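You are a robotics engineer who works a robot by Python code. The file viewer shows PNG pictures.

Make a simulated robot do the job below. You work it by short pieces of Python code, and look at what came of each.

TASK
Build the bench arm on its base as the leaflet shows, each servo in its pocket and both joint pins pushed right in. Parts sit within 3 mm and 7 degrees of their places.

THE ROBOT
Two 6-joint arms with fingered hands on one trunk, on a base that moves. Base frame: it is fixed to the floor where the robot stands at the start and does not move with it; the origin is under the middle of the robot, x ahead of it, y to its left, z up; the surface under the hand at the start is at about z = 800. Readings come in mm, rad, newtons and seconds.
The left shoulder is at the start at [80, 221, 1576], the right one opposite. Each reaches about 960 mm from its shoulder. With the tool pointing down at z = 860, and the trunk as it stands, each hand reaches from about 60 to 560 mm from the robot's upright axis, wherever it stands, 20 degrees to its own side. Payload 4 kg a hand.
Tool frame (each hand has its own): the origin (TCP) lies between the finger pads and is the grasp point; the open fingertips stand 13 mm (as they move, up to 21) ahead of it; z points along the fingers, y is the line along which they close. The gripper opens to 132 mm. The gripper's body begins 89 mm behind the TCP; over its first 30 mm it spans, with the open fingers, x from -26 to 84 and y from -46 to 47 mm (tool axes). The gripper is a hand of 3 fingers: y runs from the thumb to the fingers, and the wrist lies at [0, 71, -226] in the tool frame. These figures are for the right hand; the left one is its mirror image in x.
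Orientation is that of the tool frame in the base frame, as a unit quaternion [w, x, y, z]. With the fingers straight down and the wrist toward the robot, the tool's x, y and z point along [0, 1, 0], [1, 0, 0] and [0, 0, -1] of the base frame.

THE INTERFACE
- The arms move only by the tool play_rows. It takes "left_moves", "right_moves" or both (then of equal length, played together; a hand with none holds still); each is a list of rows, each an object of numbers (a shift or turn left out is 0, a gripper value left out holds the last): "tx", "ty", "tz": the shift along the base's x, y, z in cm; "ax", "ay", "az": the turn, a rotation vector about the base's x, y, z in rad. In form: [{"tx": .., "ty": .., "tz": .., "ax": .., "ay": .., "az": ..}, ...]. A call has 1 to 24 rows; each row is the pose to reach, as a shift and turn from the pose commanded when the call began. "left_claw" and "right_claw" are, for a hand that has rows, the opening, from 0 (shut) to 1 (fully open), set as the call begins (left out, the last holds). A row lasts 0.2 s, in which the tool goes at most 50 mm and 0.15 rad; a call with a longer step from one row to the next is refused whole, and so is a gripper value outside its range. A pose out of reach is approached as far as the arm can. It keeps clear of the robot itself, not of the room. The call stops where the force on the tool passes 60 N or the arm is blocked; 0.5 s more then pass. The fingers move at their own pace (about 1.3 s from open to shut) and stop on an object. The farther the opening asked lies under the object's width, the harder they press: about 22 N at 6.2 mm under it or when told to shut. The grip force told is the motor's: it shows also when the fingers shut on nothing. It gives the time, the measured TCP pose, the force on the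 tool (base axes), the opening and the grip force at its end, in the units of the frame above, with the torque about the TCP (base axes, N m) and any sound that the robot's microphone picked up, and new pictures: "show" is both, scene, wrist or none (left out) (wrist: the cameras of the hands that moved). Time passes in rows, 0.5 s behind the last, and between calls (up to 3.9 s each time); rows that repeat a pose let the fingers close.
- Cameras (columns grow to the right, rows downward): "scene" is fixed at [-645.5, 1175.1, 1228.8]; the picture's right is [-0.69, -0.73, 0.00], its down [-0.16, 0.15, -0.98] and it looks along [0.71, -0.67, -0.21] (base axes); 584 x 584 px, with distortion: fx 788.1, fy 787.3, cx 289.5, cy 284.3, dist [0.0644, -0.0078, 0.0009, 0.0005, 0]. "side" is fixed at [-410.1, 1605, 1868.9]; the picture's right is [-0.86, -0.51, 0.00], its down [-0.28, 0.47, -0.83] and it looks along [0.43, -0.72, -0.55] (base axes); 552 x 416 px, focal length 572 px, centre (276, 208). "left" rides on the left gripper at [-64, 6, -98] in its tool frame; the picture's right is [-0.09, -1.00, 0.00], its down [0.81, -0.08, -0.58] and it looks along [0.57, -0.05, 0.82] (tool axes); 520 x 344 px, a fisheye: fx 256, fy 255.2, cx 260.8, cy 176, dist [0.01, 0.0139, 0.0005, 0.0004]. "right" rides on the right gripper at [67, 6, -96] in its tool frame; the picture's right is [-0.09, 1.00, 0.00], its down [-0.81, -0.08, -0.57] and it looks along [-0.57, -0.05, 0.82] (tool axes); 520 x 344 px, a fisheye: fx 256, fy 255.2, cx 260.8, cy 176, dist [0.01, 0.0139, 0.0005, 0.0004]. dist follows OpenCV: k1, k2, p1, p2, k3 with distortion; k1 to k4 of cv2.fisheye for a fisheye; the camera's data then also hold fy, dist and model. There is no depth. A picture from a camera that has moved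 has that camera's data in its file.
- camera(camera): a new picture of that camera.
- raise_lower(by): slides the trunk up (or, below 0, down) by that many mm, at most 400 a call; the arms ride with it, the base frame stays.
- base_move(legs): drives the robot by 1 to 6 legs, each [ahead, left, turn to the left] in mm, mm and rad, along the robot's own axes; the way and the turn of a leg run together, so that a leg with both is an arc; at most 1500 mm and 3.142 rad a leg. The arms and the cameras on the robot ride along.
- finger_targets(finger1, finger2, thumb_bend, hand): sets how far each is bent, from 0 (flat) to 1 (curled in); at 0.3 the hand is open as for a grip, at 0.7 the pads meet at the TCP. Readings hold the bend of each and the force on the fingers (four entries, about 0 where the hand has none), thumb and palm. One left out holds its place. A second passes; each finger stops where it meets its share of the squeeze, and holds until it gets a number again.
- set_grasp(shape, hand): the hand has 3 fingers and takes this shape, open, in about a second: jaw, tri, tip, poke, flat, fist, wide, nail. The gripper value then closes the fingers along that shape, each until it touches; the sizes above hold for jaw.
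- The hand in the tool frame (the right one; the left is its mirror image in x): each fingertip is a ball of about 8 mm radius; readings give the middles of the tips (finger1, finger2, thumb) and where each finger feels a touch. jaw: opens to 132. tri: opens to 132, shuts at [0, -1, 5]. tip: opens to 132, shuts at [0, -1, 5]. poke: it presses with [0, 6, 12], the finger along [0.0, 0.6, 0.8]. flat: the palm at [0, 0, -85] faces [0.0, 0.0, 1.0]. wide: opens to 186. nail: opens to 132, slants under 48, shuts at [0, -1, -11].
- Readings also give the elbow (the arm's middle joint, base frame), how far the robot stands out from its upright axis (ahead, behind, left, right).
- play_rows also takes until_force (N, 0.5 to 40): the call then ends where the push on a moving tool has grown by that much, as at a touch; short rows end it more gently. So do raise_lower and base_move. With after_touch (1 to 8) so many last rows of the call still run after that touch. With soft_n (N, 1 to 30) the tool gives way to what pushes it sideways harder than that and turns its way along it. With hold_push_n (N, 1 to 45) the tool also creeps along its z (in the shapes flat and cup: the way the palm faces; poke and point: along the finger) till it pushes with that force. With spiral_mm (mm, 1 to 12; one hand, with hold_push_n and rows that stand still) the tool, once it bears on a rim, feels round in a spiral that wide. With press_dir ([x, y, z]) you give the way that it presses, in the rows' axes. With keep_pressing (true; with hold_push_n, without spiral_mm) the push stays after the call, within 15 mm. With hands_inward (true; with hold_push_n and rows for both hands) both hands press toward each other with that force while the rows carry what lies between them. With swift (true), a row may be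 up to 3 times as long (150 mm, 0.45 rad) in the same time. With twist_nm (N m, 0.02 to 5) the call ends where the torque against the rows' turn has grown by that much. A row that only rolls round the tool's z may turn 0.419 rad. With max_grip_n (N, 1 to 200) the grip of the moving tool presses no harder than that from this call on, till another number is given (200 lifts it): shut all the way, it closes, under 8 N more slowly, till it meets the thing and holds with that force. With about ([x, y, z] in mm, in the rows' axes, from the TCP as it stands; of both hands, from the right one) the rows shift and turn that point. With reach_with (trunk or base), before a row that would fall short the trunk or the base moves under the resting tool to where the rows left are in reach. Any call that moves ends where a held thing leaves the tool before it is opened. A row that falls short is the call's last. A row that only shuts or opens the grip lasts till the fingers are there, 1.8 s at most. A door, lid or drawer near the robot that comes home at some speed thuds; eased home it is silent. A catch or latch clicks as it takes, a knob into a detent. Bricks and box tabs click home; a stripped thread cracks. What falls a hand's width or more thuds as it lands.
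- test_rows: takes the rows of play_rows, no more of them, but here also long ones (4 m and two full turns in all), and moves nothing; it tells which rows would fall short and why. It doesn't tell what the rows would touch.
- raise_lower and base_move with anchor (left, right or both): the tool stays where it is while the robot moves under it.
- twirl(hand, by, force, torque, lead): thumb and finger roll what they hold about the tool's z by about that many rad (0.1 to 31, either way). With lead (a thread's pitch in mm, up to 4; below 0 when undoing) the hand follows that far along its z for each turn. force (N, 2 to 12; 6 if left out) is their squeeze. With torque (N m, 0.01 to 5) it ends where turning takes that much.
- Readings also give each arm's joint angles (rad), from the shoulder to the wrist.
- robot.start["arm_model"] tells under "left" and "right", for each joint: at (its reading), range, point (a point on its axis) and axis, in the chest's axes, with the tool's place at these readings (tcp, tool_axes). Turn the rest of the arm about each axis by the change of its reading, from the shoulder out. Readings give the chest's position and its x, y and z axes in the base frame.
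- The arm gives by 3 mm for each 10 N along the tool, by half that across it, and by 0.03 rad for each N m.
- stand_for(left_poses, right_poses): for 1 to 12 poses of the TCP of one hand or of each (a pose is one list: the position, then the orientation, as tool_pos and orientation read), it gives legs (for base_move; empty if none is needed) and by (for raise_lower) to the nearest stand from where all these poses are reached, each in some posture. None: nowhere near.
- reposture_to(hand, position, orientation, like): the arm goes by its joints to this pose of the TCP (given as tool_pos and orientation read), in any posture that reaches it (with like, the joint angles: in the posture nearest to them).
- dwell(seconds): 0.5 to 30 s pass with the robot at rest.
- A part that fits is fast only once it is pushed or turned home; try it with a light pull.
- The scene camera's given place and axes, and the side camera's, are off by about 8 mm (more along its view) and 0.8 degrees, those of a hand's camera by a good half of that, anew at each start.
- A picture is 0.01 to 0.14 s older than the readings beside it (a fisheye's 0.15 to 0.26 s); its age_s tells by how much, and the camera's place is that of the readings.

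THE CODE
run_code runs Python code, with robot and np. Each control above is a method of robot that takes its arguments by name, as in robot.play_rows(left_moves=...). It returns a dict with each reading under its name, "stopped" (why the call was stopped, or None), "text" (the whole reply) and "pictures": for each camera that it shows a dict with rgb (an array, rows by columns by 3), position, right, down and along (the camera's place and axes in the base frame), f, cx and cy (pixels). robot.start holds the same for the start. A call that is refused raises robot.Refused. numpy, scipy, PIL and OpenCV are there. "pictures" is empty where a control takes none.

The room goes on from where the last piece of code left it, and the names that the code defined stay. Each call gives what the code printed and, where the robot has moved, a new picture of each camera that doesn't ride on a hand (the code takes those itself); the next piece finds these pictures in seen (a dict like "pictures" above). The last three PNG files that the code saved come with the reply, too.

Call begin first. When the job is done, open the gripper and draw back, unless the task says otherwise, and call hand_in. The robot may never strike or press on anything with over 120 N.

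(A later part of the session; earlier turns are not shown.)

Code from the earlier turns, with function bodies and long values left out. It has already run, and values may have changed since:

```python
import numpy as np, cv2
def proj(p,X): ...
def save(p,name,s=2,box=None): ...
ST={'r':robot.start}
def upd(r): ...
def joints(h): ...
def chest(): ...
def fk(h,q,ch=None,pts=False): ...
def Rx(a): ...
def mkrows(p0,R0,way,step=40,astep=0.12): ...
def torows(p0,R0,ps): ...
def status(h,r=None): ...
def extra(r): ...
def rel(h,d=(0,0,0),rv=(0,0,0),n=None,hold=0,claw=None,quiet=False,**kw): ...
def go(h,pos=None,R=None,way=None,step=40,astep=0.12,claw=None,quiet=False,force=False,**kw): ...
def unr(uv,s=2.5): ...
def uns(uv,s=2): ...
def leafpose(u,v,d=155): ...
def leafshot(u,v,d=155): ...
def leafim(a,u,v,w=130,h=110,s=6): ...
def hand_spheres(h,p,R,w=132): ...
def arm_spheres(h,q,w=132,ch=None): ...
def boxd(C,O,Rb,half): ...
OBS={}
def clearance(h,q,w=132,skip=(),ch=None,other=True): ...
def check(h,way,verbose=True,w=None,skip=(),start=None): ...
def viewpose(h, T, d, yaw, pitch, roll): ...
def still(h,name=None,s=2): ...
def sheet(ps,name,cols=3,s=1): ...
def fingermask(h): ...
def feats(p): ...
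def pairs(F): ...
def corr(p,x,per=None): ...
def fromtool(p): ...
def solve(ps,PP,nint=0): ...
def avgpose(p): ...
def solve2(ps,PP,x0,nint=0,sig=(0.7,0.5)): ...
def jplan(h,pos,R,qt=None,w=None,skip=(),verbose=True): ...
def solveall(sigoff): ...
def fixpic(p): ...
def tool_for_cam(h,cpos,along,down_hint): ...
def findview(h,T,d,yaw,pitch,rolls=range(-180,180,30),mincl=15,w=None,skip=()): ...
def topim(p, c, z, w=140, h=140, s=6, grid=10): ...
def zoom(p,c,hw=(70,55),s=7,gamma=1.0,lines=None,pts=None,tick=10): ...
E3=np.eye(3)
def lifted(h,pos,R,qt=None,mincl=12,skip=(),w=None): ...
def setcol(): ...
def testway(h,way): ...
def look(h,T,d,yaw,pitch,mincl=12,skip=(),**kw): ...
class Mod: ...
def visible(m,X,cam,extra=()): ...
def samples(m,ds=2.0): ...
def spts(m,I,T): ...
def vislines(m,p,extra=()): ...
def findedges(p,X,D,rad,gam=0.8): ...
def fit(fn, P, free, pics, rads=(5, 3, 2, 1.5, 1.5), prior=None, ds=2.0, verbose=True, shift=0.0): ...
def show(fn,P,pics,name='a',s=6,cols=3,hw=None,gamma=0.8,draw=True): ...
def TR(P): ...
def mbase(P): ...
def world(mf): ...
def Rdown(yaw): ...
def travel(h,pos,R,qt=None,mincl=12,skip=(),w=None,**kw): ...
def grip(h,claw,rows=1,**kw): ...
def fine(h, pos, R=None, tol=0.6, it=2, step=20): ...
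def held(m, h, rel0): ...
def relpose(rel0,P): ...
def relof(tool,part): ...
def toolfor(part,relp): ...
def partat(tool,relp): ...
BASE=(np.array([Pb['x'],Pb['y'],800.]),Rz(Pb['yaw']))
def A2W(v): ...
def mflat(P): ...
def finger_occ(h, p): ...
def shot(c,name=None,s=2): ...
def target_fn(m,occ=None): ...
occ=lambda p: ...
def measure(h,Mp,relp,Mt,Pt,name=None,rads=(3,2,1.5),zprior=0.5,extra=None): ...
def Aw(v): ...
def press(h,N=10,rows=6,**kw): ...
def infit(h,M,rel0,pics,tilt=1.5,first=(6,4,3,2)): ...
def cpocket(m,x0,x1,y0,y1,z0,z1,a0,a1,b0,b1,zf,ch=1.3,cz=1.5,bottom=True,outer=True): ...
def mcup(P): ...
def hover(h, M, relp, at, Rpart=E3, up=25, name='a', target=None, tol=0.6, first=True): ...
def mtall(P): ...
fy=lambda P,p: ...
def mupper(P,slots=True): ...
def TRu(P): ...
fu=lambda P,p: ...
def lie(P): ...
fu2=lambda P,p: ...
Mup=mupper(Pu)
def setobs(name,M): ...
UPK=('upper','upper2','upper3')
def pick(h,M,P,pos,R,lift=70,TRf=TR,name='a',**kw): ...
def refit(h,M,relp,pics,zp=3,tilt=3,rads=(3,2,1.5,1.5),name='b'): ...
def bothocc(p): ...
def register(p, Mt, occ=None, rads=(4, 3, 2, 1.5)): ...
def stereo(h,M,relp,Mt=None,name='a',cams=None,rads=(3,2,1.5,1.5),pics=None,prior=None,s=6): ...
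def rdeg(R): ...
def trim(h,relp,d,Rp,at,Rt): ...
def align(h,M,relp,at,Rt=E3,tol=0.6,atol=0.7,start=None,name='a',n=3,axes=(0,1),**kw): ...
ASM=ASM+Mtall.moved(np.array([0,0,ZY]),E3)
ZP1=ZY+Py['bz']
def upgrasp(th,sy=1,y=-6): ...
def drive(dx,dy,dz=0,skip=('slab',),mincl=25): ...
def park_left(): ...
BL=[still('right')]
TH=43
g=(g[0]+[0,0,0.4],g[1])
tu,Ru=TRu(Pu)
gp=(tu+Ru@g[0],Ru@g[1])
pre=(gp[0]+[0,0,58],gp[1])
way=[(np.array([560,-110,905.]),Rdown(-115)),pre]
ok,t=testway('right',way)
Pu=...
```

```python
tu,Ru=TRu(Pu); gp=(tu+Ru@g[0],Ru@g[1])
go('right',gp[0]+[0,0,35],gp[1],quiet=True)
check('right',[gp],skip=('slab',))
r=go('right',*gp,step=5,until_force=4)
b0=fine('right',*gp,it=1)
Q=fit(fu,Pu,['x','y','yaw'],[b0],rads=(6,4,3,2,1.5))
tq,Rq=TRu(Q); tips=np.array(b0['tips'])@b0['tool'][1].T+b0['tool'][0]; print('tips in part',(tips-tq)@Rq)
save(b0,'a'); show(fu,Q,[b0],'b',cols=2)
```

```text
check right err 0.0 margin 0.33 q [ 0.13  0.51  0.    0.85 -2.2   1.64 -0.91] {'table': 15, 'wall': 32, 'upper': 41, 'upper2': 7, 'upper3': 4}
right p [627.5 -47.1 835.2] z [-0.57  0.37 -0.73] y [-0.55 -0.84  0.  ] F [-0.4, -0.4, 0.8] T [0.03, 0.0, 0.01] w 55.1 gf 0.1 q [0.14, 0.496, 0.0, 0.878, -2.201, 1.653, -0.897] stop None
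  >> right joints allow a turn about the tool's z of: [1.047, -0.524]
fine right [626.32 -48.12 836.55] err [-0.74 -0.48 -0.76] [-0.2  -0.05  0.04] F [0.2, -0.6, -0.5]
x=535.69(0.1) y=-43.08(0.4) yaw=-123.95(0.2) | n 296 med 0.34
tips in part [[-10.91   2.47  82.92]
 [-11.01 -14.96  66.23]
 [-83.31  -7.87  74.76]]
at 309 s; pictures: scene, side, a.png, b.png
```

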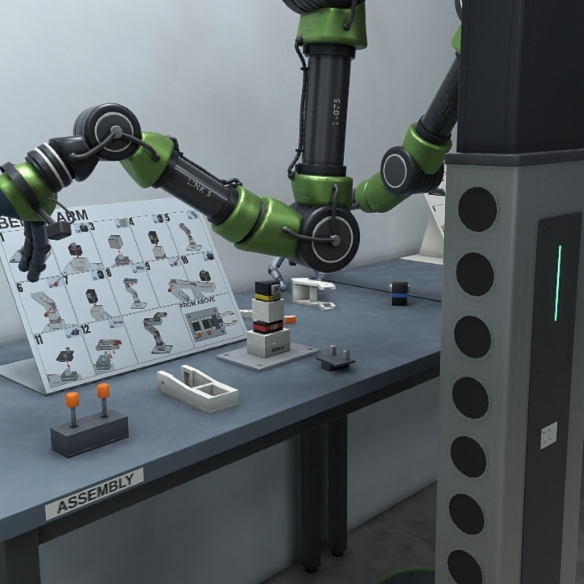

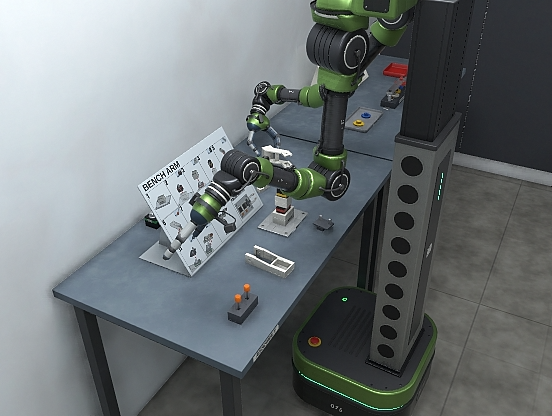

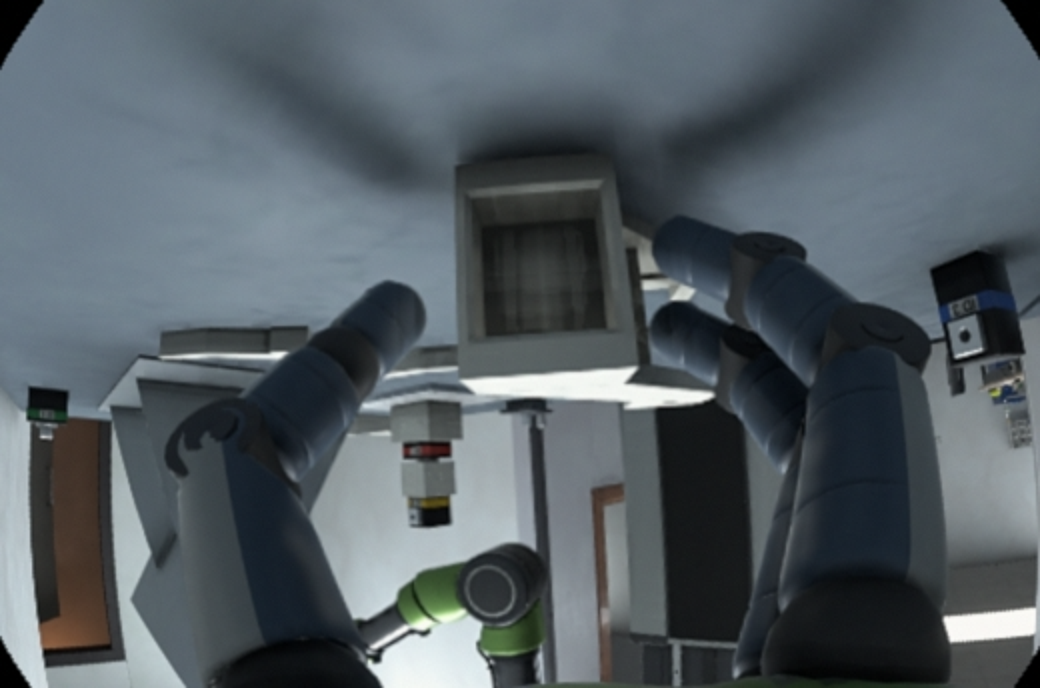

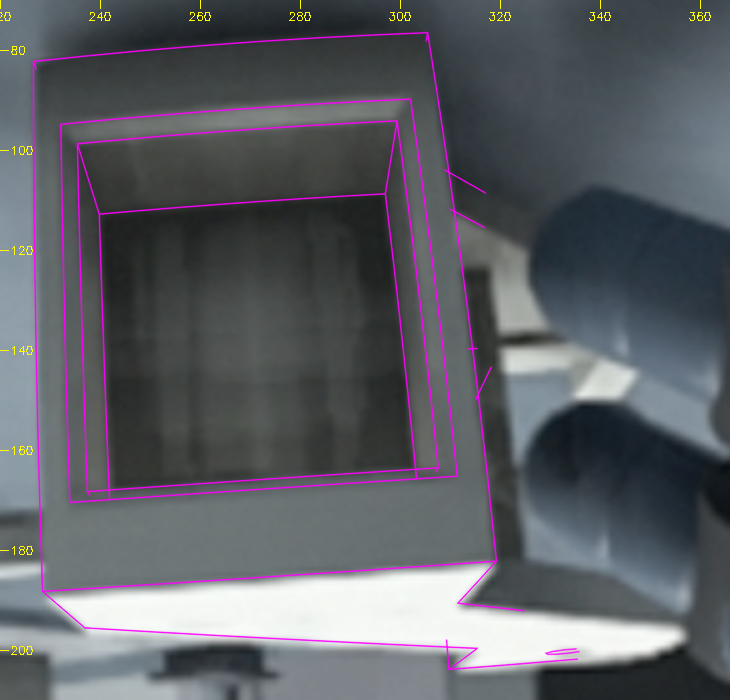

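```python
rel('right',Rq@np.array([1.8,1.5,0.6]),quiet=True)
b0=still('right'); Q=fit(fu,Q,['x','y','yaw'],[b0],rads=(6,4,3,2,1.5))
tq,Rq=TRu(Q); tips=np.array(b0['tips'])@b0['tool'][1].T+b0['tool'][0]; print('tips in part',(tips-tq)@Rq)
rel0=relof(b0['tool'],TRu(Q))
grip('right',0,8)
rel('right',(0,0,25),n=4)
c=still('right','a'); print(ST['r']['right_mean force'])
fnU=lambda P,p: held(Mup,'right',rel0)(P,p)+finger_occ('right',p)
cc=np.array([Pu['cx'],0,75])
Mupc=Mup.moved(-cc,E3); relUc=(rel0[0]+rel0[1]@cc,rel0[1])
relUc=infit('right',Mupc,relUc,[c],tilt=3); relUc=refit('right',Mupc,relUc,[c])
```

```text
x=535.21(0.1) y=-42.12(0.5) yaw=-124.43(0.3) | n 316 med 0.39
tips in part [[ -8.67   4.09  84.75]
 [ -8.61 -13.34  68.05]
 [-80.99  -6.33  75.99]]
right p [623.9 -50.3 834.8] z [-0.57  0.38 -0.73] y [-0.55 -0.83 -0.  ] F [0.6, -0.1, -0.3] T [0.01, 0.01, -0.01] w 33.9 gf 22.2 q [0.145, 0.49, 0.0, 0.881, -2.197, 1.656, -0.906] stop None
  tips [[11.7, 23.4, 5.9], [-12.1, 24.1, 4.7], [-0.4, -25.0, 3.0]] ff [11.1, 9.9, 0.0, 0.0, 21.1, 0.0]
  >> right joints allow a turn about the tool's z of: [1.047, -0.524]
right p [626.5 -49.9 859.5] z [-0.57  0.38 -0.73] y [-0.55 -0.83 -0.  ] F [0.6, 0.9, -0.6] T [-0.01, -0.01, 0.02] w 33.9 gf 22.2 q [0.145, 0.464, 0.0, 1.0, -2.189, 1.709, -0.831] stop None
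  >> right joints allow a turn about the tool's z of: [1.047, -0.698]
[-0.07, -0.19, -0.52]
dx=1.10(0.1) dy=-1.18(0.1) dz=1.35(0.3) ax=0.49(0.2) ay=-0.52(0.3) az=1.10(0.3) | n 230 med 0.3
dx=0.08(0.1) dy=-0.16(0.1) dz=0.87(0.2) ax=0.11(0.2) ay=-0.10(0.4) az=-0.27(0.3) | n 231 med 0.21
at 315 s; pictures: scene, side, a.png, b.png
```

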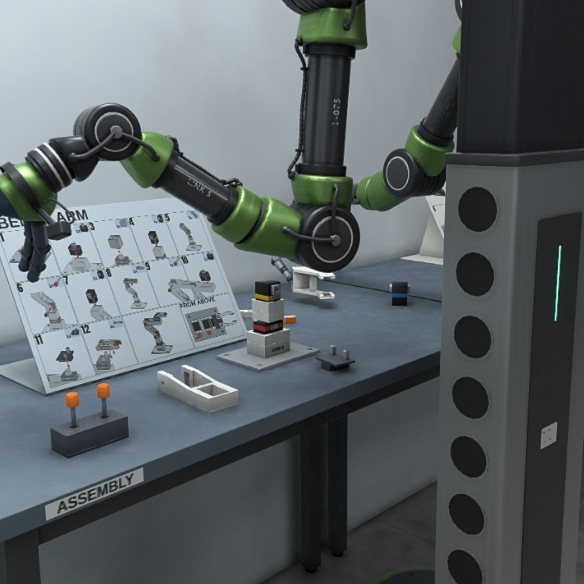

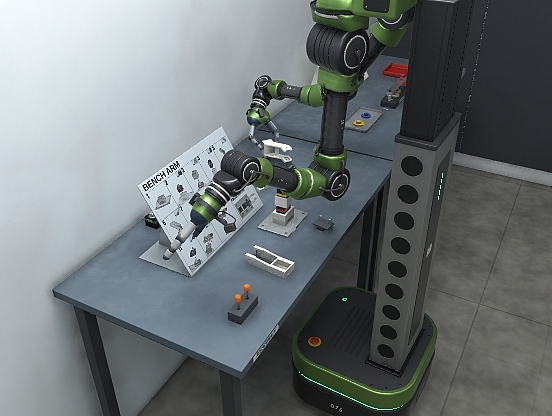

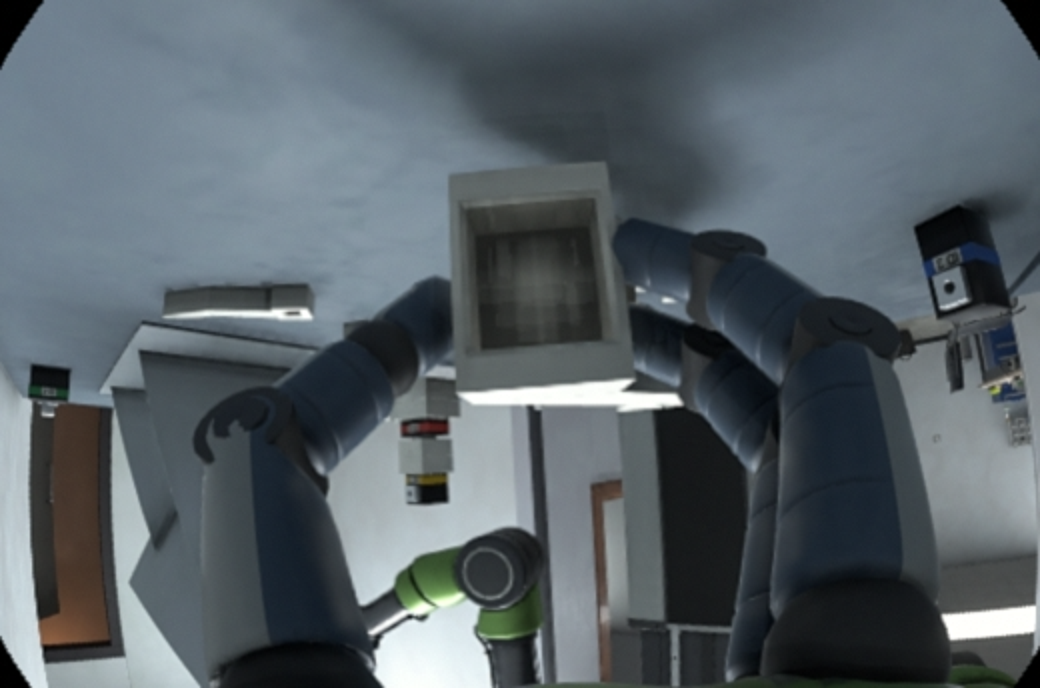

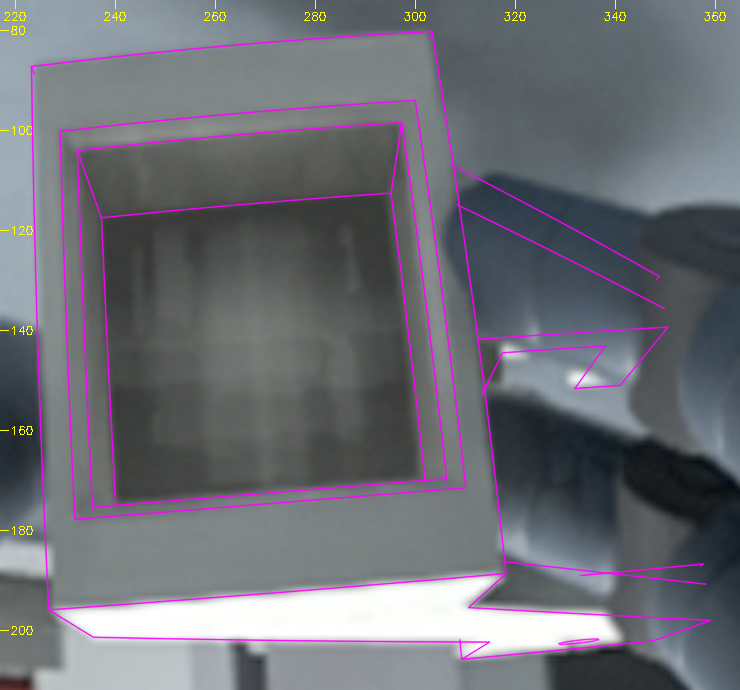

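```python
HELD={'left':None,'right':None}
_hs=hand_spheres
def hand_spheres(h,p,R,w=132):
    C,r=_hs(h,p,R,w)
    if HELD[h] is not None:
        C=np.vstack([C,HELD[h]@R.T+p]); r=np.r_[r,np.full(len(HELD[h]),3.)]
    return C,r
def sethold(h,M,relp):
    if M is None: HELD[h]=None; return
    I,T=samples(M,12.); X,_=spts(M,I,T); X=np.vstack([X,np.array(M.E).reshape(-1,3)])
    X=X[np.unique(np.round(X/9),axis=0,return_index=True)[1]]
    HELD[h]=X@relp[1].T+relp[0]
for k in UPK: del OBS[k]
relU=(relUc[0]-relUc[1]@cc,relUc[1]); sethold('right',Mup,relU)
rel('right',(-20,0,40),n=4)
drive(0,0,155)
tpU=toolfor((A2W((0,0,ZP1)),BASE[1]),relU); print(tpU)
way=[(np.array([560,-170,1060.]),tpU[1])]
check('right',way); print(testway('right',way))
```

```text
right p [604.4 -50.9 899.5] z [-0.57  0.38 -0.73] y [-0.55 -0.83 -0.  ] F [-0.6, 0.3, -1.1] T [0.02, -0.06, 0.04] w 34.0 gf 22.2 q [0.15, 0.38, 0.0, 1.25, -2.164, 1.806, -0.696] stop None
  >> right joints allow a turn about the tool's z of: [1.047, -0.524]
{'rightwall': 58}
[98.8, 102.9, -0.001] [103.0, 104.1, 1571.0] None [-825.0, 15.0]
left p [ 370.4  766.3 1182.7] z [ 0.49  0.31 -0.81] y [ 0.25 -0.95 -0.2 ] F [0.9, -0.3, -0.2] T [0.01, -0.02, 0.02] w 132.0 gf 0.1 q [1.265, -0.061, 0.0, 2.215, -0.052, -1.101, -2.416] stop None
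right p [ 606.1  -49.8 1055.5] z [-0.57  0.38 -0.73] y [-0.55 -0.84 -0.  ] F [0.1, -1.9, -1.4] T [0.0, -0.05, -0.01] w 34.0 gf 21.9 q [0.15, 0.382, 0.0, 1.248, -2.164, 1.808, -0.696] stop None
(array([ 350.94,  330.12, 1000.79]), array([[ 0.69,  0.03,  0.72],
       [ 0.03, -1.  ,  0.02],
       [ 0.72,  0.01, -0.69]]))
check right err 0.0 margin 0.19 q [ 0.52 -0.34  0.    2.06 -2.15  1.51 -2.39] {'col': 26}
(True, 'every row is in reach\nright fingertips at the last pose, as now bent (base frame): [[571.0, -194.0, 1065.0], [554.0, -194.0, 1048.0], [560.0, -145.0, 1058.0]]')
at 319 s; pictures: scene, side
```

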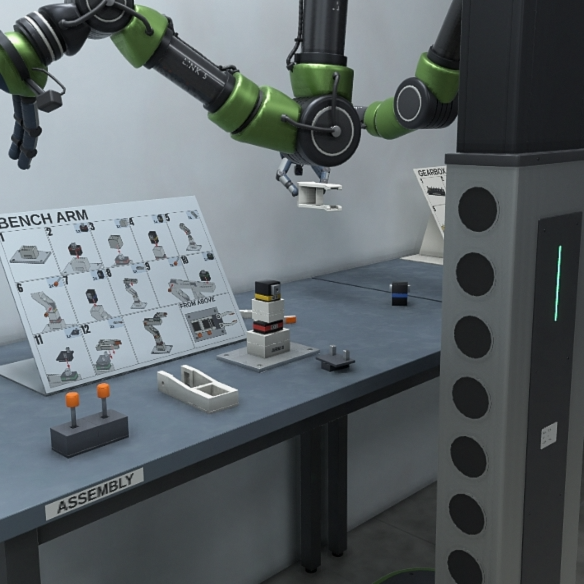

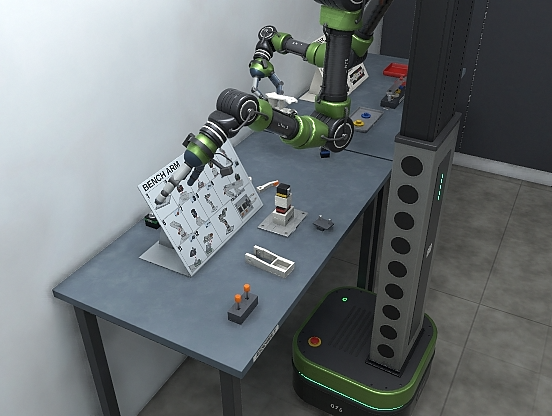

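```python
go('right',way=way,step=25,astep=0.08)
drive(-160,330,0)
tp=toolfor((A2W((0,0,ZP1+55)),BASE[1]),relU)
way=[(tp[0]+[0,-40,15],tp[1]),tp]; check('right',way); ok,t=testway('right',way); print(t)
if ok: go('right',way=way,step=20)
c2=still('right','a')
relUc=refit('right',Mupc,relUc,[c2]); relU=(relUc[0]-relUc[1]@cc,relUc[1]); sethold('right',Mup,relU)
for yaw,pitch in ((-87,15),(-60,15),(-45,15),(-30,15)):
    b=findview('left',A2W((0,0,135)),235,yaw,pitch,mincl=20)
    if b: print(yaw,pitch,b[0],b[1][0],b[2],b[3],{k:round(v) for k,v in clearance('left',b[2]).items() if v<70})
```

```text
right p [ 558.2 -170.5 1059.5] z [ 0.72  0.02 -0.69] y [ 0.03 -1.    0.01] F [0.4, 0.0, -1.1] T [-0.01, 0.02, 0.0] w 33.9 gf 22.2 q [0.536, -0.347, 0.0, 2.058, -2.147, 1.524, -2.398] stop None
  >> right joints allow a turn about the tool's z of: [0.698, -0.873]
{}
[-58.6, 425.9, -0.002] [-60.7, 435.8, 1572.3] None [-824.0, 16.0]
left p [ 211.  1097.  1181.1] z [ 0.49  0.3  -0.81] y [ 0.25 -0.95 -0.2 ] F [-0.4, 0.2, -0.7] T [-0.02, -0.01, -0.03] w 132.0 gf 0.0 q [1.26, -0.065, 0.0, 2.222, -0.058, -1.105, -2.412] stop None
right p [ 398.1  157.8 1061.8] z [ 0.72  0.01 -0.69] y [ 0.03 -1.    0.01] F [0.6, 1.2, -0.7] T [-0.01, -0.04, 0.0] w 33.9 gf 21.7 q [0.541, -0.344, 0.0, 2.056, -2.147, 1.527, -2.4] stop None
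check right err 0.0 margin 0.35 q [-0.25 -0.55  0.    2.17 -2.41  0.87 -1.93] {'base': 24, 'col': 17}
right hand would fall short: row 1, 2 (row 1: the arm would meet the robot's body; short by 94.0 mm and 0.0 rad; another posture of the arm reaches the last pose; with reach_with the robot looks for a place from which the rows are in reach)
right fingertips at the last pose, as now bent (base frame): [[365.0, 304.0, 1059.0], [348.0, 303.0, 1042.0], [354.0, 353.0, 1051.0]]
dx=-0.27(0.1) dy=0.01(0.1) dz=-0.16(0.2) ax=-0.59(0.2) ay=-0.88(0.4) az=-0.76(0.2) | n 197 med 0.25
-87 15 2.7048326804750285 [352.48 396.   966.25] [-0.31 -0.09  0.    1.64  0.38 -1.03 -2.43] -30 {}
-60 15 3.5069392690009016 [303.96 380.62 967.08] [-0.35 -0.22  0.    1.71  0.34 -1.16 -1.64] -60 {'fore': 69, 'slab': 44}
-45 15 4.062814843007695 [281.16 362.76 967.08] [-0.55 -0.35  0.    1.81  0.15 -1.02 -1.15] -60 {'slab': 44}
-30 15 4.920297042496431 [263.75 339.6  967.08] [-0.84 -0.39  0.    1.84 -0.14 -1.   -0.49] -60 {'slab': 44}
at 327 s; pictures: scene, side, a.png, b.png
```

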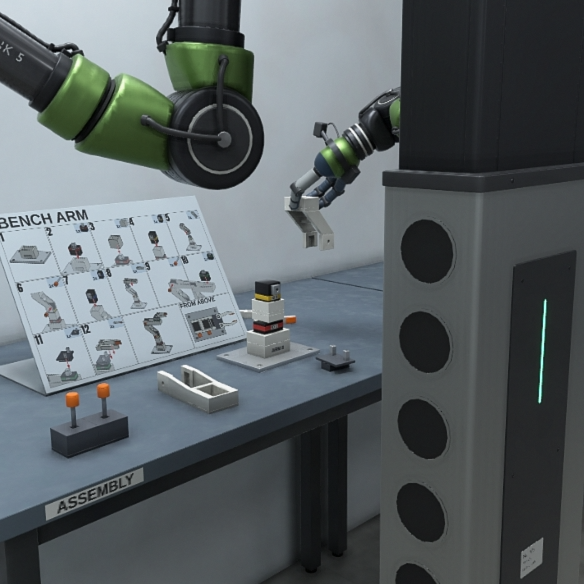

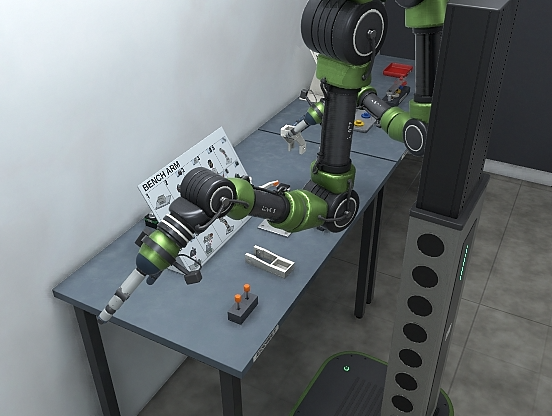

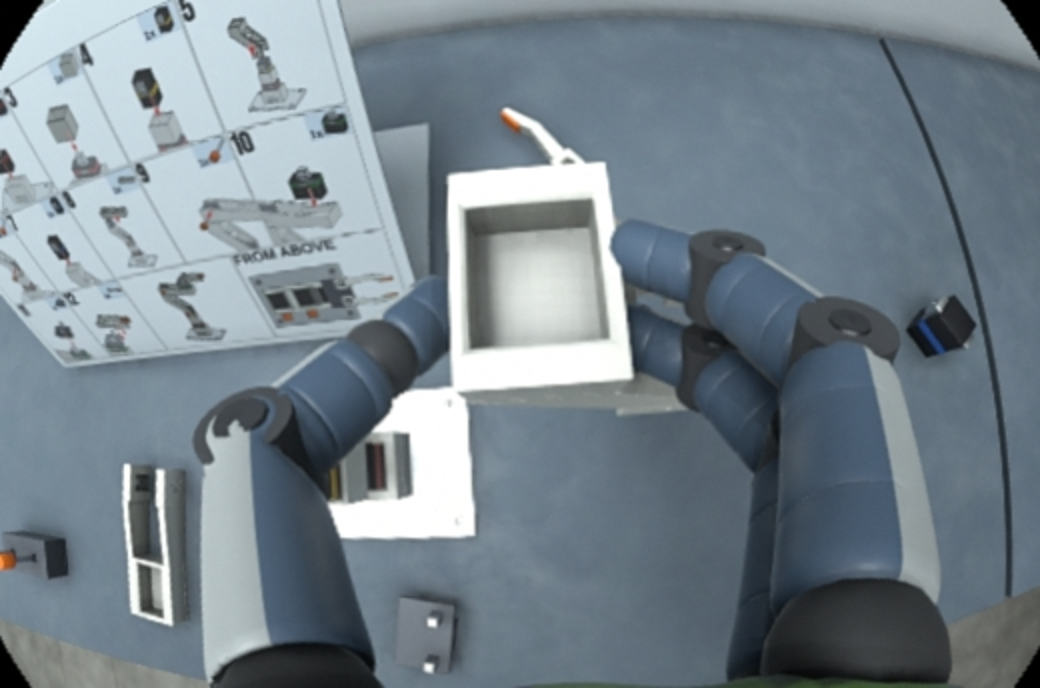

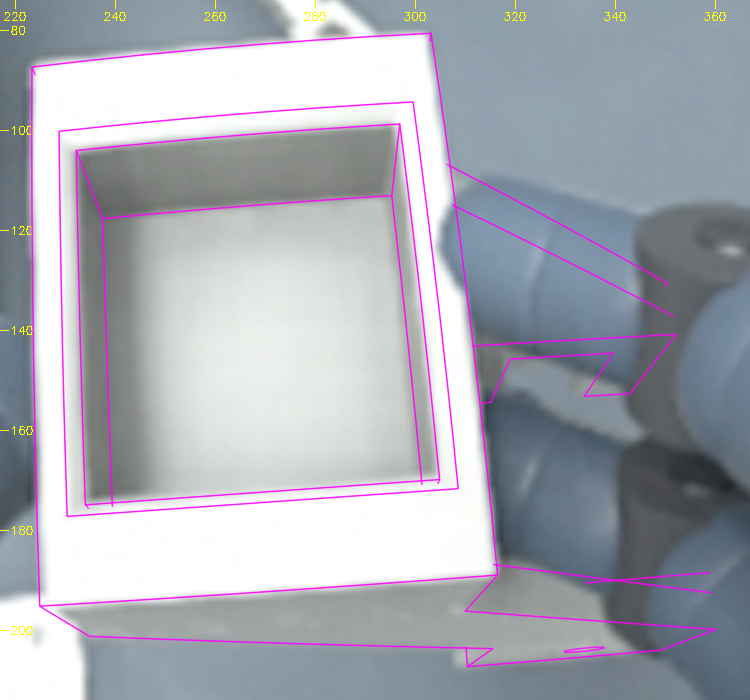

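```python
tp=toolfor((A2W((0,0,ZP1+62)),BASE[1]),relU)
way=[(np.array([430,230,1065.]),tp[1]),(tp[0]+[70,0,0],tp[1])]; check('right',way); ok,t=testway('right',way); print(t)
if ok:
    go('right',way=way,step=20); drive(-70,0,0,mincl=20)
    tp=toolfor((A2W((0,0,ZP1+36)),BASE[1]),relU); print(testway('right',[tp]),testway('right',[tpU]))
for yaw,pitch in ((-87,12),(-60,12),(-45,12)):
    b=findview('left',A2W((0,0,135)),225,yaw,pitch,mincl=20)
    if b: print(yaw,pitch,b[0],b[1][0],b[2],b[3],{k:round(v) for k,v in clearance('left',b[2]).items() if v<70})
```

```text
check right err 0.0 margin 0.48 q [-0.18 -0.37  0.    2.07 -2.38  0.97 -1.95] {'base': 37, 'col': 36}
every row is in reach
right fingertips at the last pose, as now bent (base frame): [[433.0, 306.0, 1068.0], [417.0, 306.0, 1050.0], [422.0, 355.0, 1060.0]]
right p [ 418.7  328.5 1062.8] z [ 0.73  0.03 -0.69] y [ 0.04 -1.   -0.  ] F [-0.2, -0.7, 0.5] T [-0.01, 0.03, -0.01] w 33.9 gf 22.0 q [-0.175, -0.379, 0.0, 2.084, -2.386, 0.977, -1.944] stop None
  >> right joints allow a turn about the tool's z of: [0.873, -1.047]
{'rightbase': 31}
[-132.4, 428.1, -0.001] [-123.5, 429.9, 1572.0] None [-824.0, 16.0]
left p [ 146.9 1093.  1182. ] z [ 0.49  0.3  -0.82] y [ 0.25 -0.95 -0.2 ] F [0.2, 0.5, -0.3] T [-0.01, 0.03, 0.01] w 132.0 gf 0.0 q [1.262, -0.059, 0.0, 2.215, -0.056, -1.101, -2.412] stop None
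right p [ 351.7  329.5 1060.9] z [ 0.72  0.04 -0.69] y [ 0.05 -1.   -0.  ] F [-0.5, 0.3, -0.3] T [0.0, 0.0, -0.03] w 33.9 gf 22.6 q [-0.175, -0.377, 0.0, 2.082, -2.384, 0.977, -1.946] stop None
(True, 'every row is in reach\nright fingertips at the last pose, as now bent (base frame): [[362.0, 307.0, 1044.0], [346.0, 306.0, 1026.0], [351.0, 355.0, 1036.0]]') (True, 'every row is in reach\nright fingertips at the last pose, as now bent (base frame): [[362.0, 307.0, 1008.0], [345.0, 306.0, 990.0], [351.0, 355.0, 1000.0]]')
-87 12 3.2652503576883927 [352.91 387.71 958.31] [-0.26  0.09  0.    1.4   0.48 -0.98 -2.53] -30 {'slab': 63, 'other': 51}
-60 12 3.4096284022153216 [307.14 373.13 958.31] [-0.46 -0.17  0.    1.68 -0.01 -0.83 -1.69] -30 {'slab': 63, 'other': 55}
-45 12 3.9337308526929804 [286.99 356.92 959.15] [-0.43 -0.19  0.    1.64  0.23 -0.97 -1.3 ] -60 {'base': 69, 'fore': 69, 'slab': 36, 'other': 45}
at 332 s; pictures: scene, side
```

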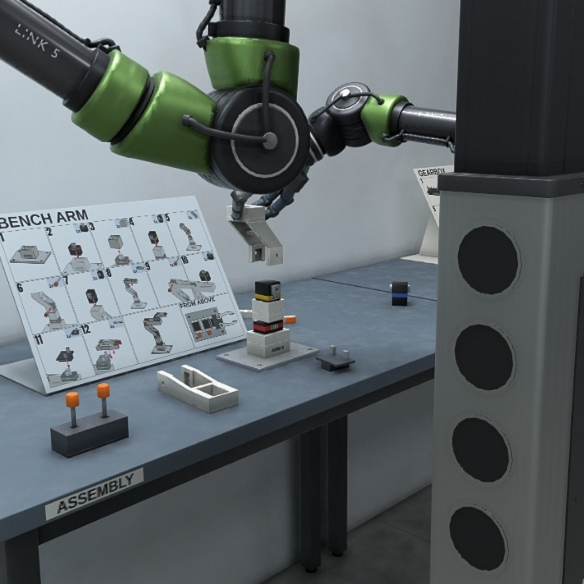

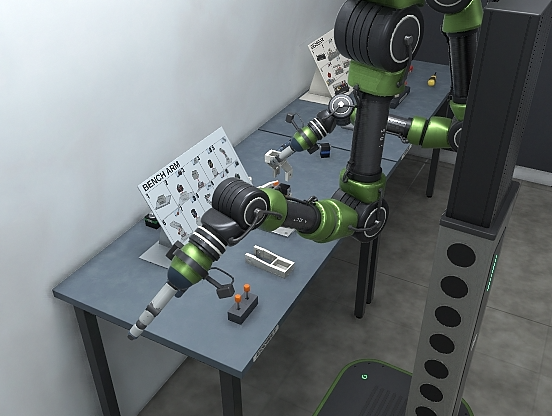

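```python
tp=toolfor((A2W((0,0,ZP1+34)),BASE[1]),relU); go('right',*tp,step=10)
r1=still('right')
l1=look('left',A2W((0,0,140)),235,-35,12,mincl=25)
l2=look('left',A2W((0,0,140)),235,-87,12,mincl=25)
ps=[p for p in (r1,l1,l2) if p]
d,Rp,relU2=stereo('right',Mup,relU,pics=ps,rads=(5,3,2,1.5,1.5),name=None); print(rdeg(Rp))
def showreg(M,d,Rp,ps,name='a',c=None,hw=70,Mt=None,draw=True):
    Mt=Mt or ASM; ims=[]
    for p in ps:
        m=(M.moved(d,Rp)+Mt).moved(*BASE)+bothocc(p); uv=proj(p,A2W(d if c is None else c))[0]
        ims.append(cv2.resize(zoom(p,uv,(hw,hw),max(2,int(round(400/hw))),0.9,lines=vislines(m,p) if draw else None,tick=20),(780,780)))
    sheet(ims,name,len(ims),1)
showreg(Mup,d,Rp,ST['ps'][1:])
```

```text
right p [ 349.8  328.5 1037.3] z [ 0.73  0.04 -0.68] y [ 0.05 -1.   -0.01] F [0.3, -0.3, -0.9] T [0.0, -0.01, 0.02] w 33.9 gf 22.2 q [-0.171, -0.38, 0.0, 2.007, -2.335, 0.92, -2.023] stop None
  >> right joints allow a turn about the tool's z of: [0.873, -1.047]
path not clear {'other': -21}
reg [array([ 0.74, -0.4 , -0.12]), array([-0.77, -0.41,  2.26])] inhand [-0.57  0.41 -2.1  -0.83  0.17  0.63] | at [ -0.66  -0.92 158.03]
[-0.68  0.34  0.59]
at 339 s; pictures: scene, side, a.png
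```

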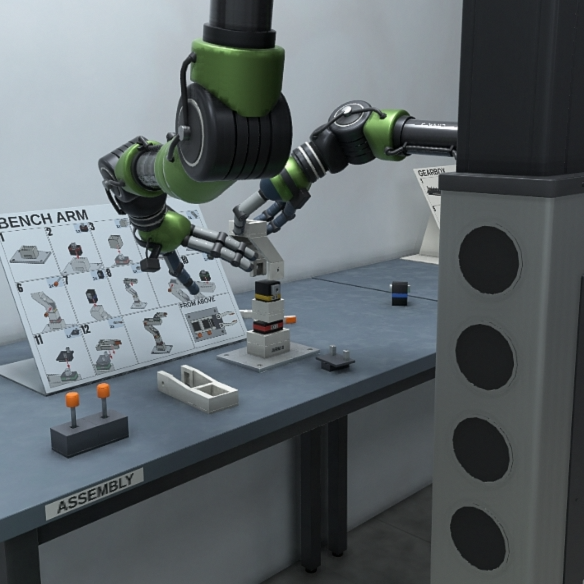

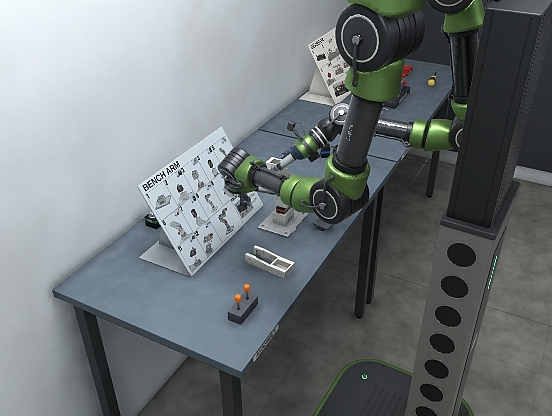

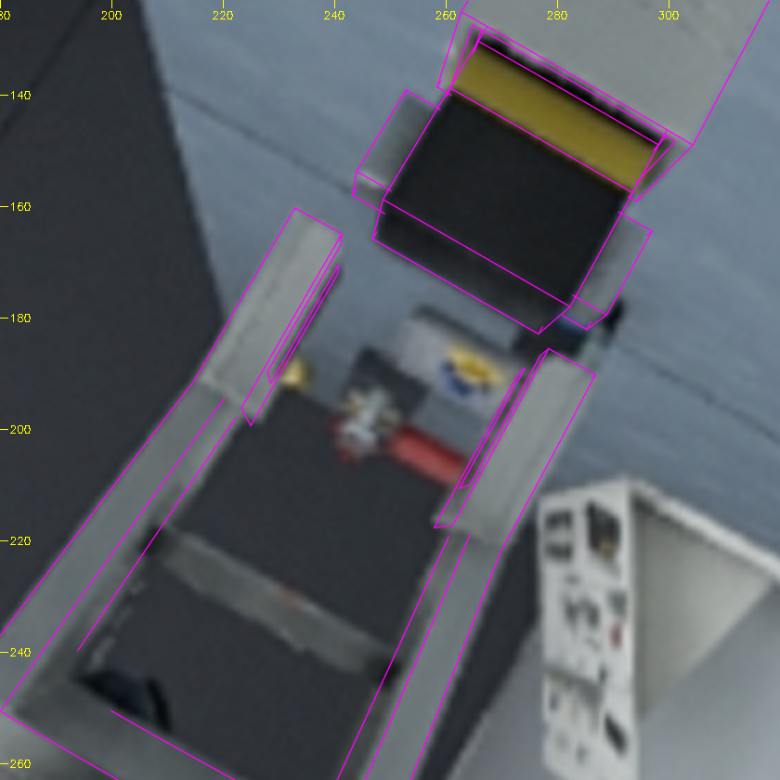

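```python
l1=look('left',A2W((0,0,135)),235,-42,12,mincl=25)
ps=[p for p in (r1,l1,l2) if p]
d,Rp,relU2=stereo('right',Mup,relU2,pics=ps,rads=(4,3,2,1.5,1.5),name=None); print(rdeg(Rp))
showreg(Mup,d,Rp,ST['ps'][1:])
print({k:round(v) for k,v in clearance('left',joints('left')).items() if v<70})
```

```text
path not clear {'other': -47}
reg [array([ 0.74, -0.51, -0.01]), array([-0.77, -0.41,  2.26])] inhand [-0.13  0.06 -0.03 -0.1   0.12  0.18] | at [ -0.87  -0.86 157.89]
[-0.79  0.45  0.77]
{'other': 33}
at 339 s; pictures: a.png
```

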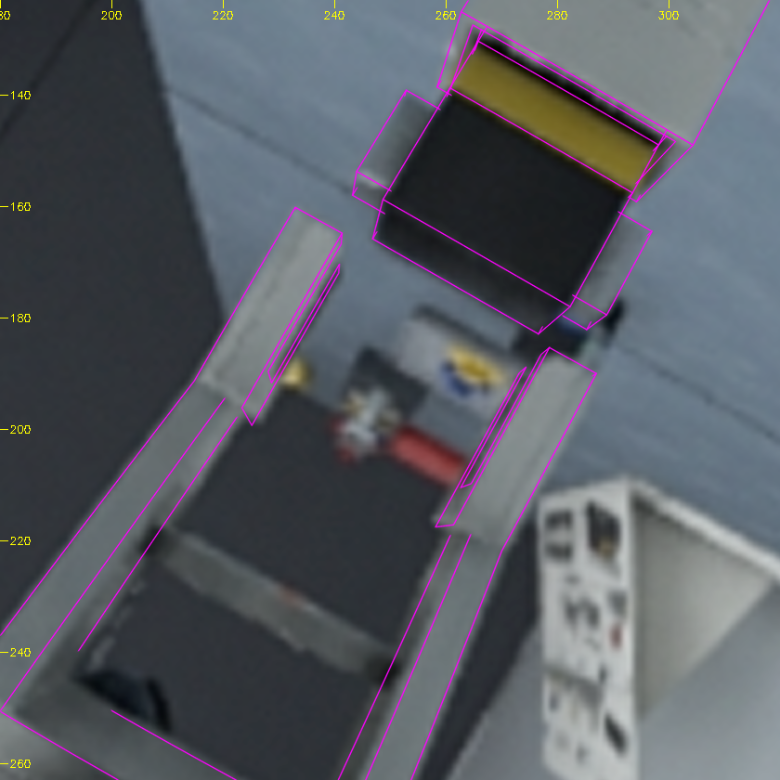

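```python
Tv=A2W((0,0,135))
for yaw,d_,pit,roll in ((-45,245,10,-30),(-45,245,10,-50),(-35,250,8,-50),(-50,240,10,-40)):
    way=[viewpose('left',Tv,290,-87,12,-30),viewpose('left',Tv,300,(yaw-87)/2,pit,(roll-30)/2),viewpose('left',Tv,290,yaw,pit,roll),viewpose('left',Tv,d_,yaw,pit,roll)]
    print(yaw,d_,pit,roll); check('left',way); print(testway('left',way)[0])
```

```text
-45 245 10 -30
check left err 0.0 margin 0.33 q [-0.65 -0.29  0.    1.77 -0.38 -0.85 -1.08] {'other': 47}
True
-45 245 10 -50
check left err 0.0 margin 0.33 q [-0.47 -0.26  0.    1.72  0.08 -0.89 -1.28] {'slab': 43, 'other': 38}
True
-35 250 8 -50
check left err 0.0 margin 0.33 q [-0.66 -0.33  0.    1.74 -0.18 -0.83 -0.81] {'slab': 39, 'other': 41}
True
-50 240 10 -40
check left err 0.0 margin 0.33 q [-0.48 -0.24  0.    1.72 -0.02 -0.85 -1.4 ] {'slab': 51, 'other': 44}
True
at 339 s; pictures: scene, side
```

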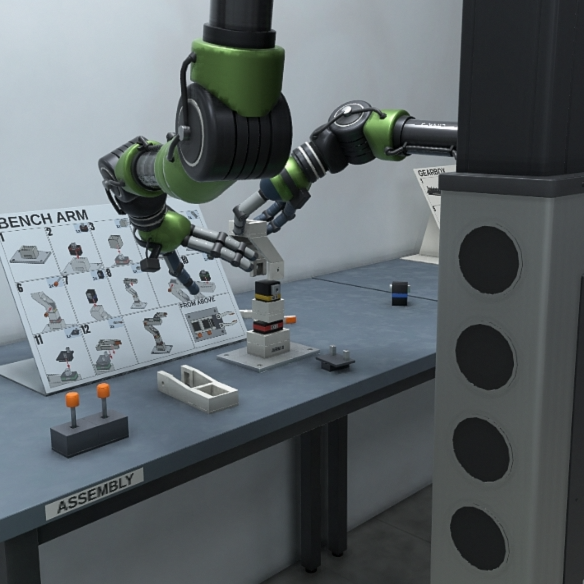

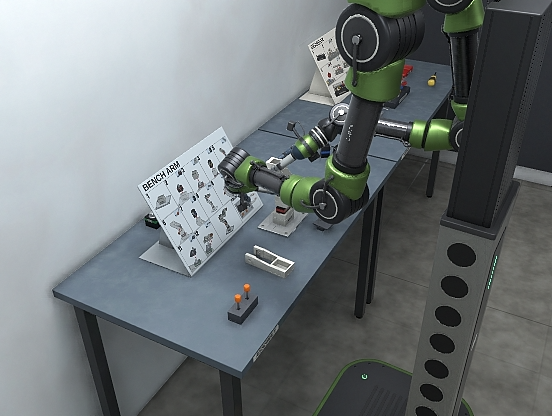

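```python
yaw,d_,pit,roll=(-40,250,8,-45)
way=[viewpose('left',Tv,290,-87,12,-30),viewpose('left',Tv,300,(yaw-87)/2,pit,(roll-30)/2),viewpose('left',Tv,290,yaw,pit,roll),viewpose('left',Tv,d_,yaw,pit,roll)]
check('left',way); go('left',way=way,step=25)
l1=still('left'); r1=shot('right')
d,Rp,relU2=stereo('right',Mup,relU2,pics=[r1,l1,l2],rads=(4,3,2,1.5,1.5),name=None); print(rdeg(Rp))
showreg(Mup,d,Rp,ST['ps'][1:],hw=55)
```

```text
check left err 0.0 margin 0.33 q [-0.6  -0.32  0.    1.74 -0.16 -0.81 -1.  ] {'slab': 44, 'other': 45}
left p [259.5 369.5 954.5] z [ 0.31 -0.8  -0.51] y [-0.46 -0.6   0.65] F [0.6, 0.4, 0.1] T [-0.03, 0.03, 0.01] w 132.0 gf 0.1 q [-0.609, -0.321, 0.0, 1.744, -0.168, -0.819, -0.99] stop None
  >> left joints allow a turn about the tool's z of: [0.873, -4.887]
reg [array([ 0.56,  0.17, -0.3 ]), array([-2.17,  0.83,  3.47]), array([-0.77, -0.41,  2.26])] inhand [-0.7   1.28 -0.75  0.92  0.41 -0.44] | at [ -1.01   0.27 157.15]
[0.18 0.88 0.3 ]
at 343 s; pictures: scene, side, a.png
```

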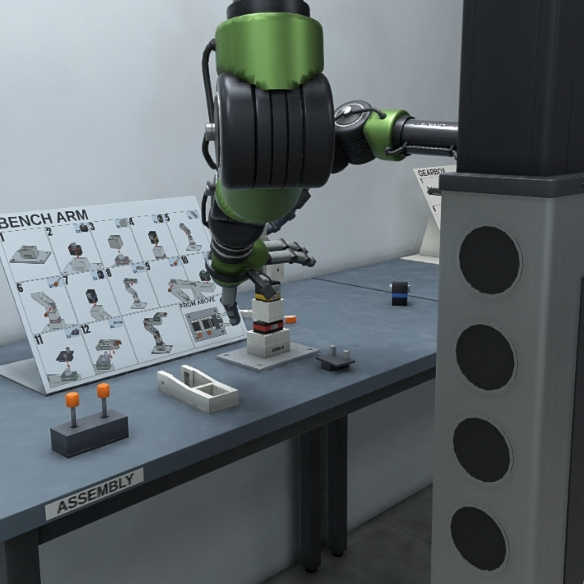

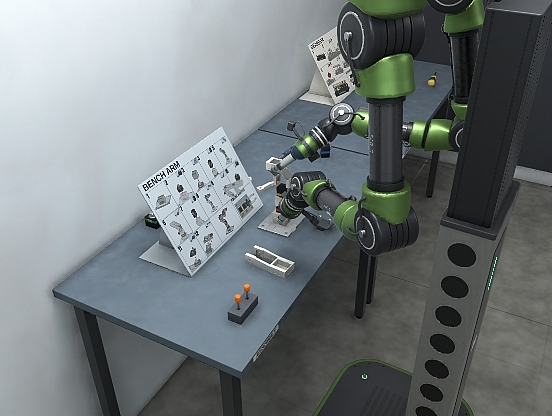

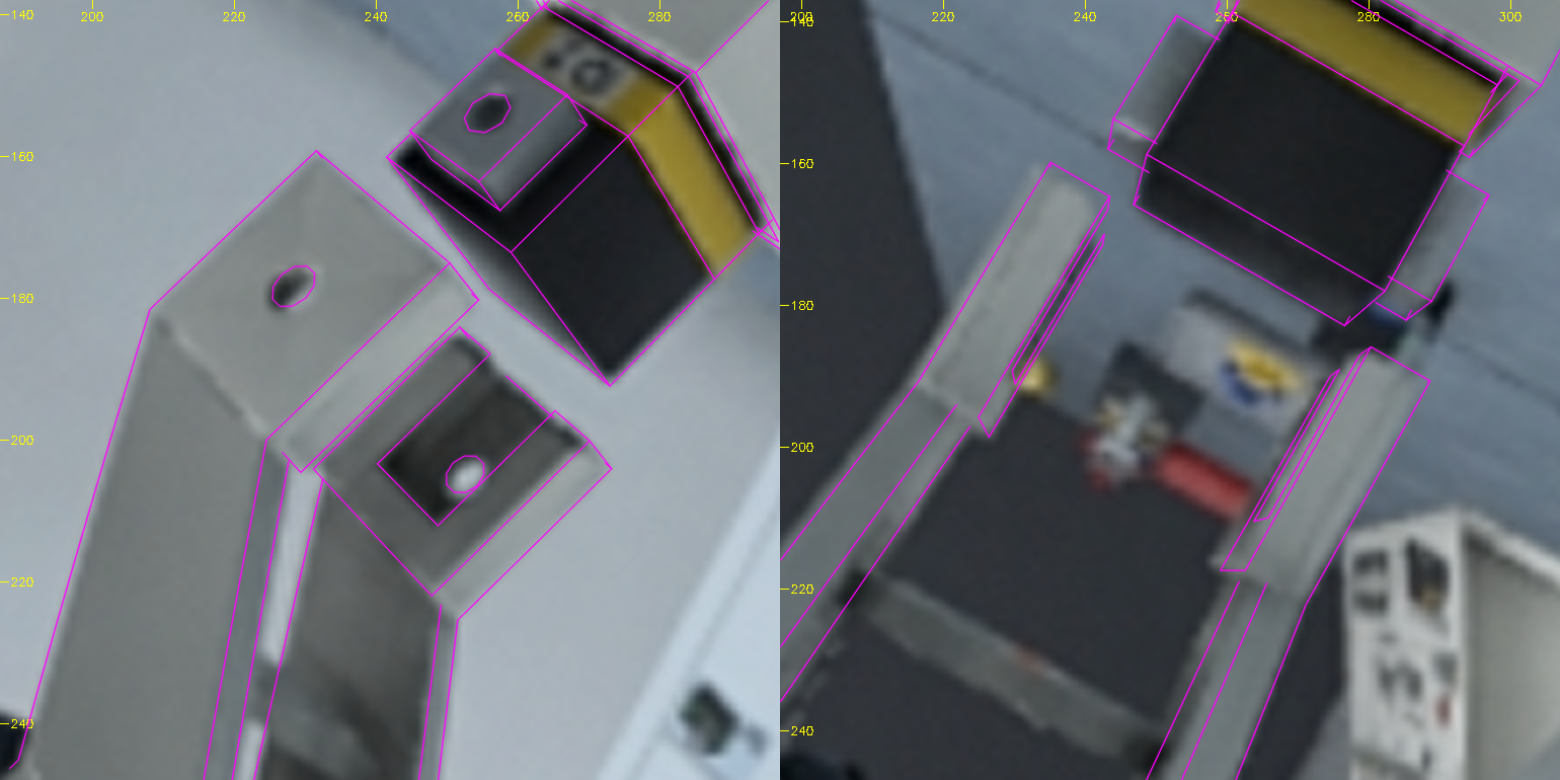

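```python
relU=relU2
e,relU=align('right',Mup,relU,(0,0,ZP1+30),tol=0.6,atol=0.6,name=None)
d,Rp,_=stereo('right',Mup,relU,name=None); showreg(Mup,d,Rp,ST['ps'],hw=60)
```

```text
reg [array([ 0.33,  0.02, -0.57]), array([-2.15,  0.97,  3.48])] inhand [ 0.48  0.49 -0.19  0.41 -0.33 -0.31] | at [ -0.66   0.85 157.25]
   err [ 0.66 -0.85 -3.84] [-0.55 -0.54 -0.01]
reg [array([0.32, 0.03, 0.  ]), array([-2.21,  0.99,  3.52])] inhand [-0.06  0.04  0.7   0.26  0.1   0.1 ] | at [ -0.61   0.58 152.66]
   err [ 0.61 -0.58  0.75] [-0.11 -0.06 -0.05]
reg [array([ 0.24,  0.39, -0.28]), array([-2.24,  1.07,  3.59])] inhand [ 0.09 -0.05 -0.33 -0.19 -0.08 -0.03] | at [ -0.49   0.01 154.09]
   err [ 0.49 -0.01 -0.68] [ 0.08  0.06 -0.05]
reg [array([ 0.2 ,  0.53, -0.37]), array([-2.25,  1.04,  3.58])] inhand [-0.05  0.13 -0.11 -0.02 -0.04  0.01] | at [ -0.39   0.13 154.07]
at 347 s; pictures: scene, side, a.png
```

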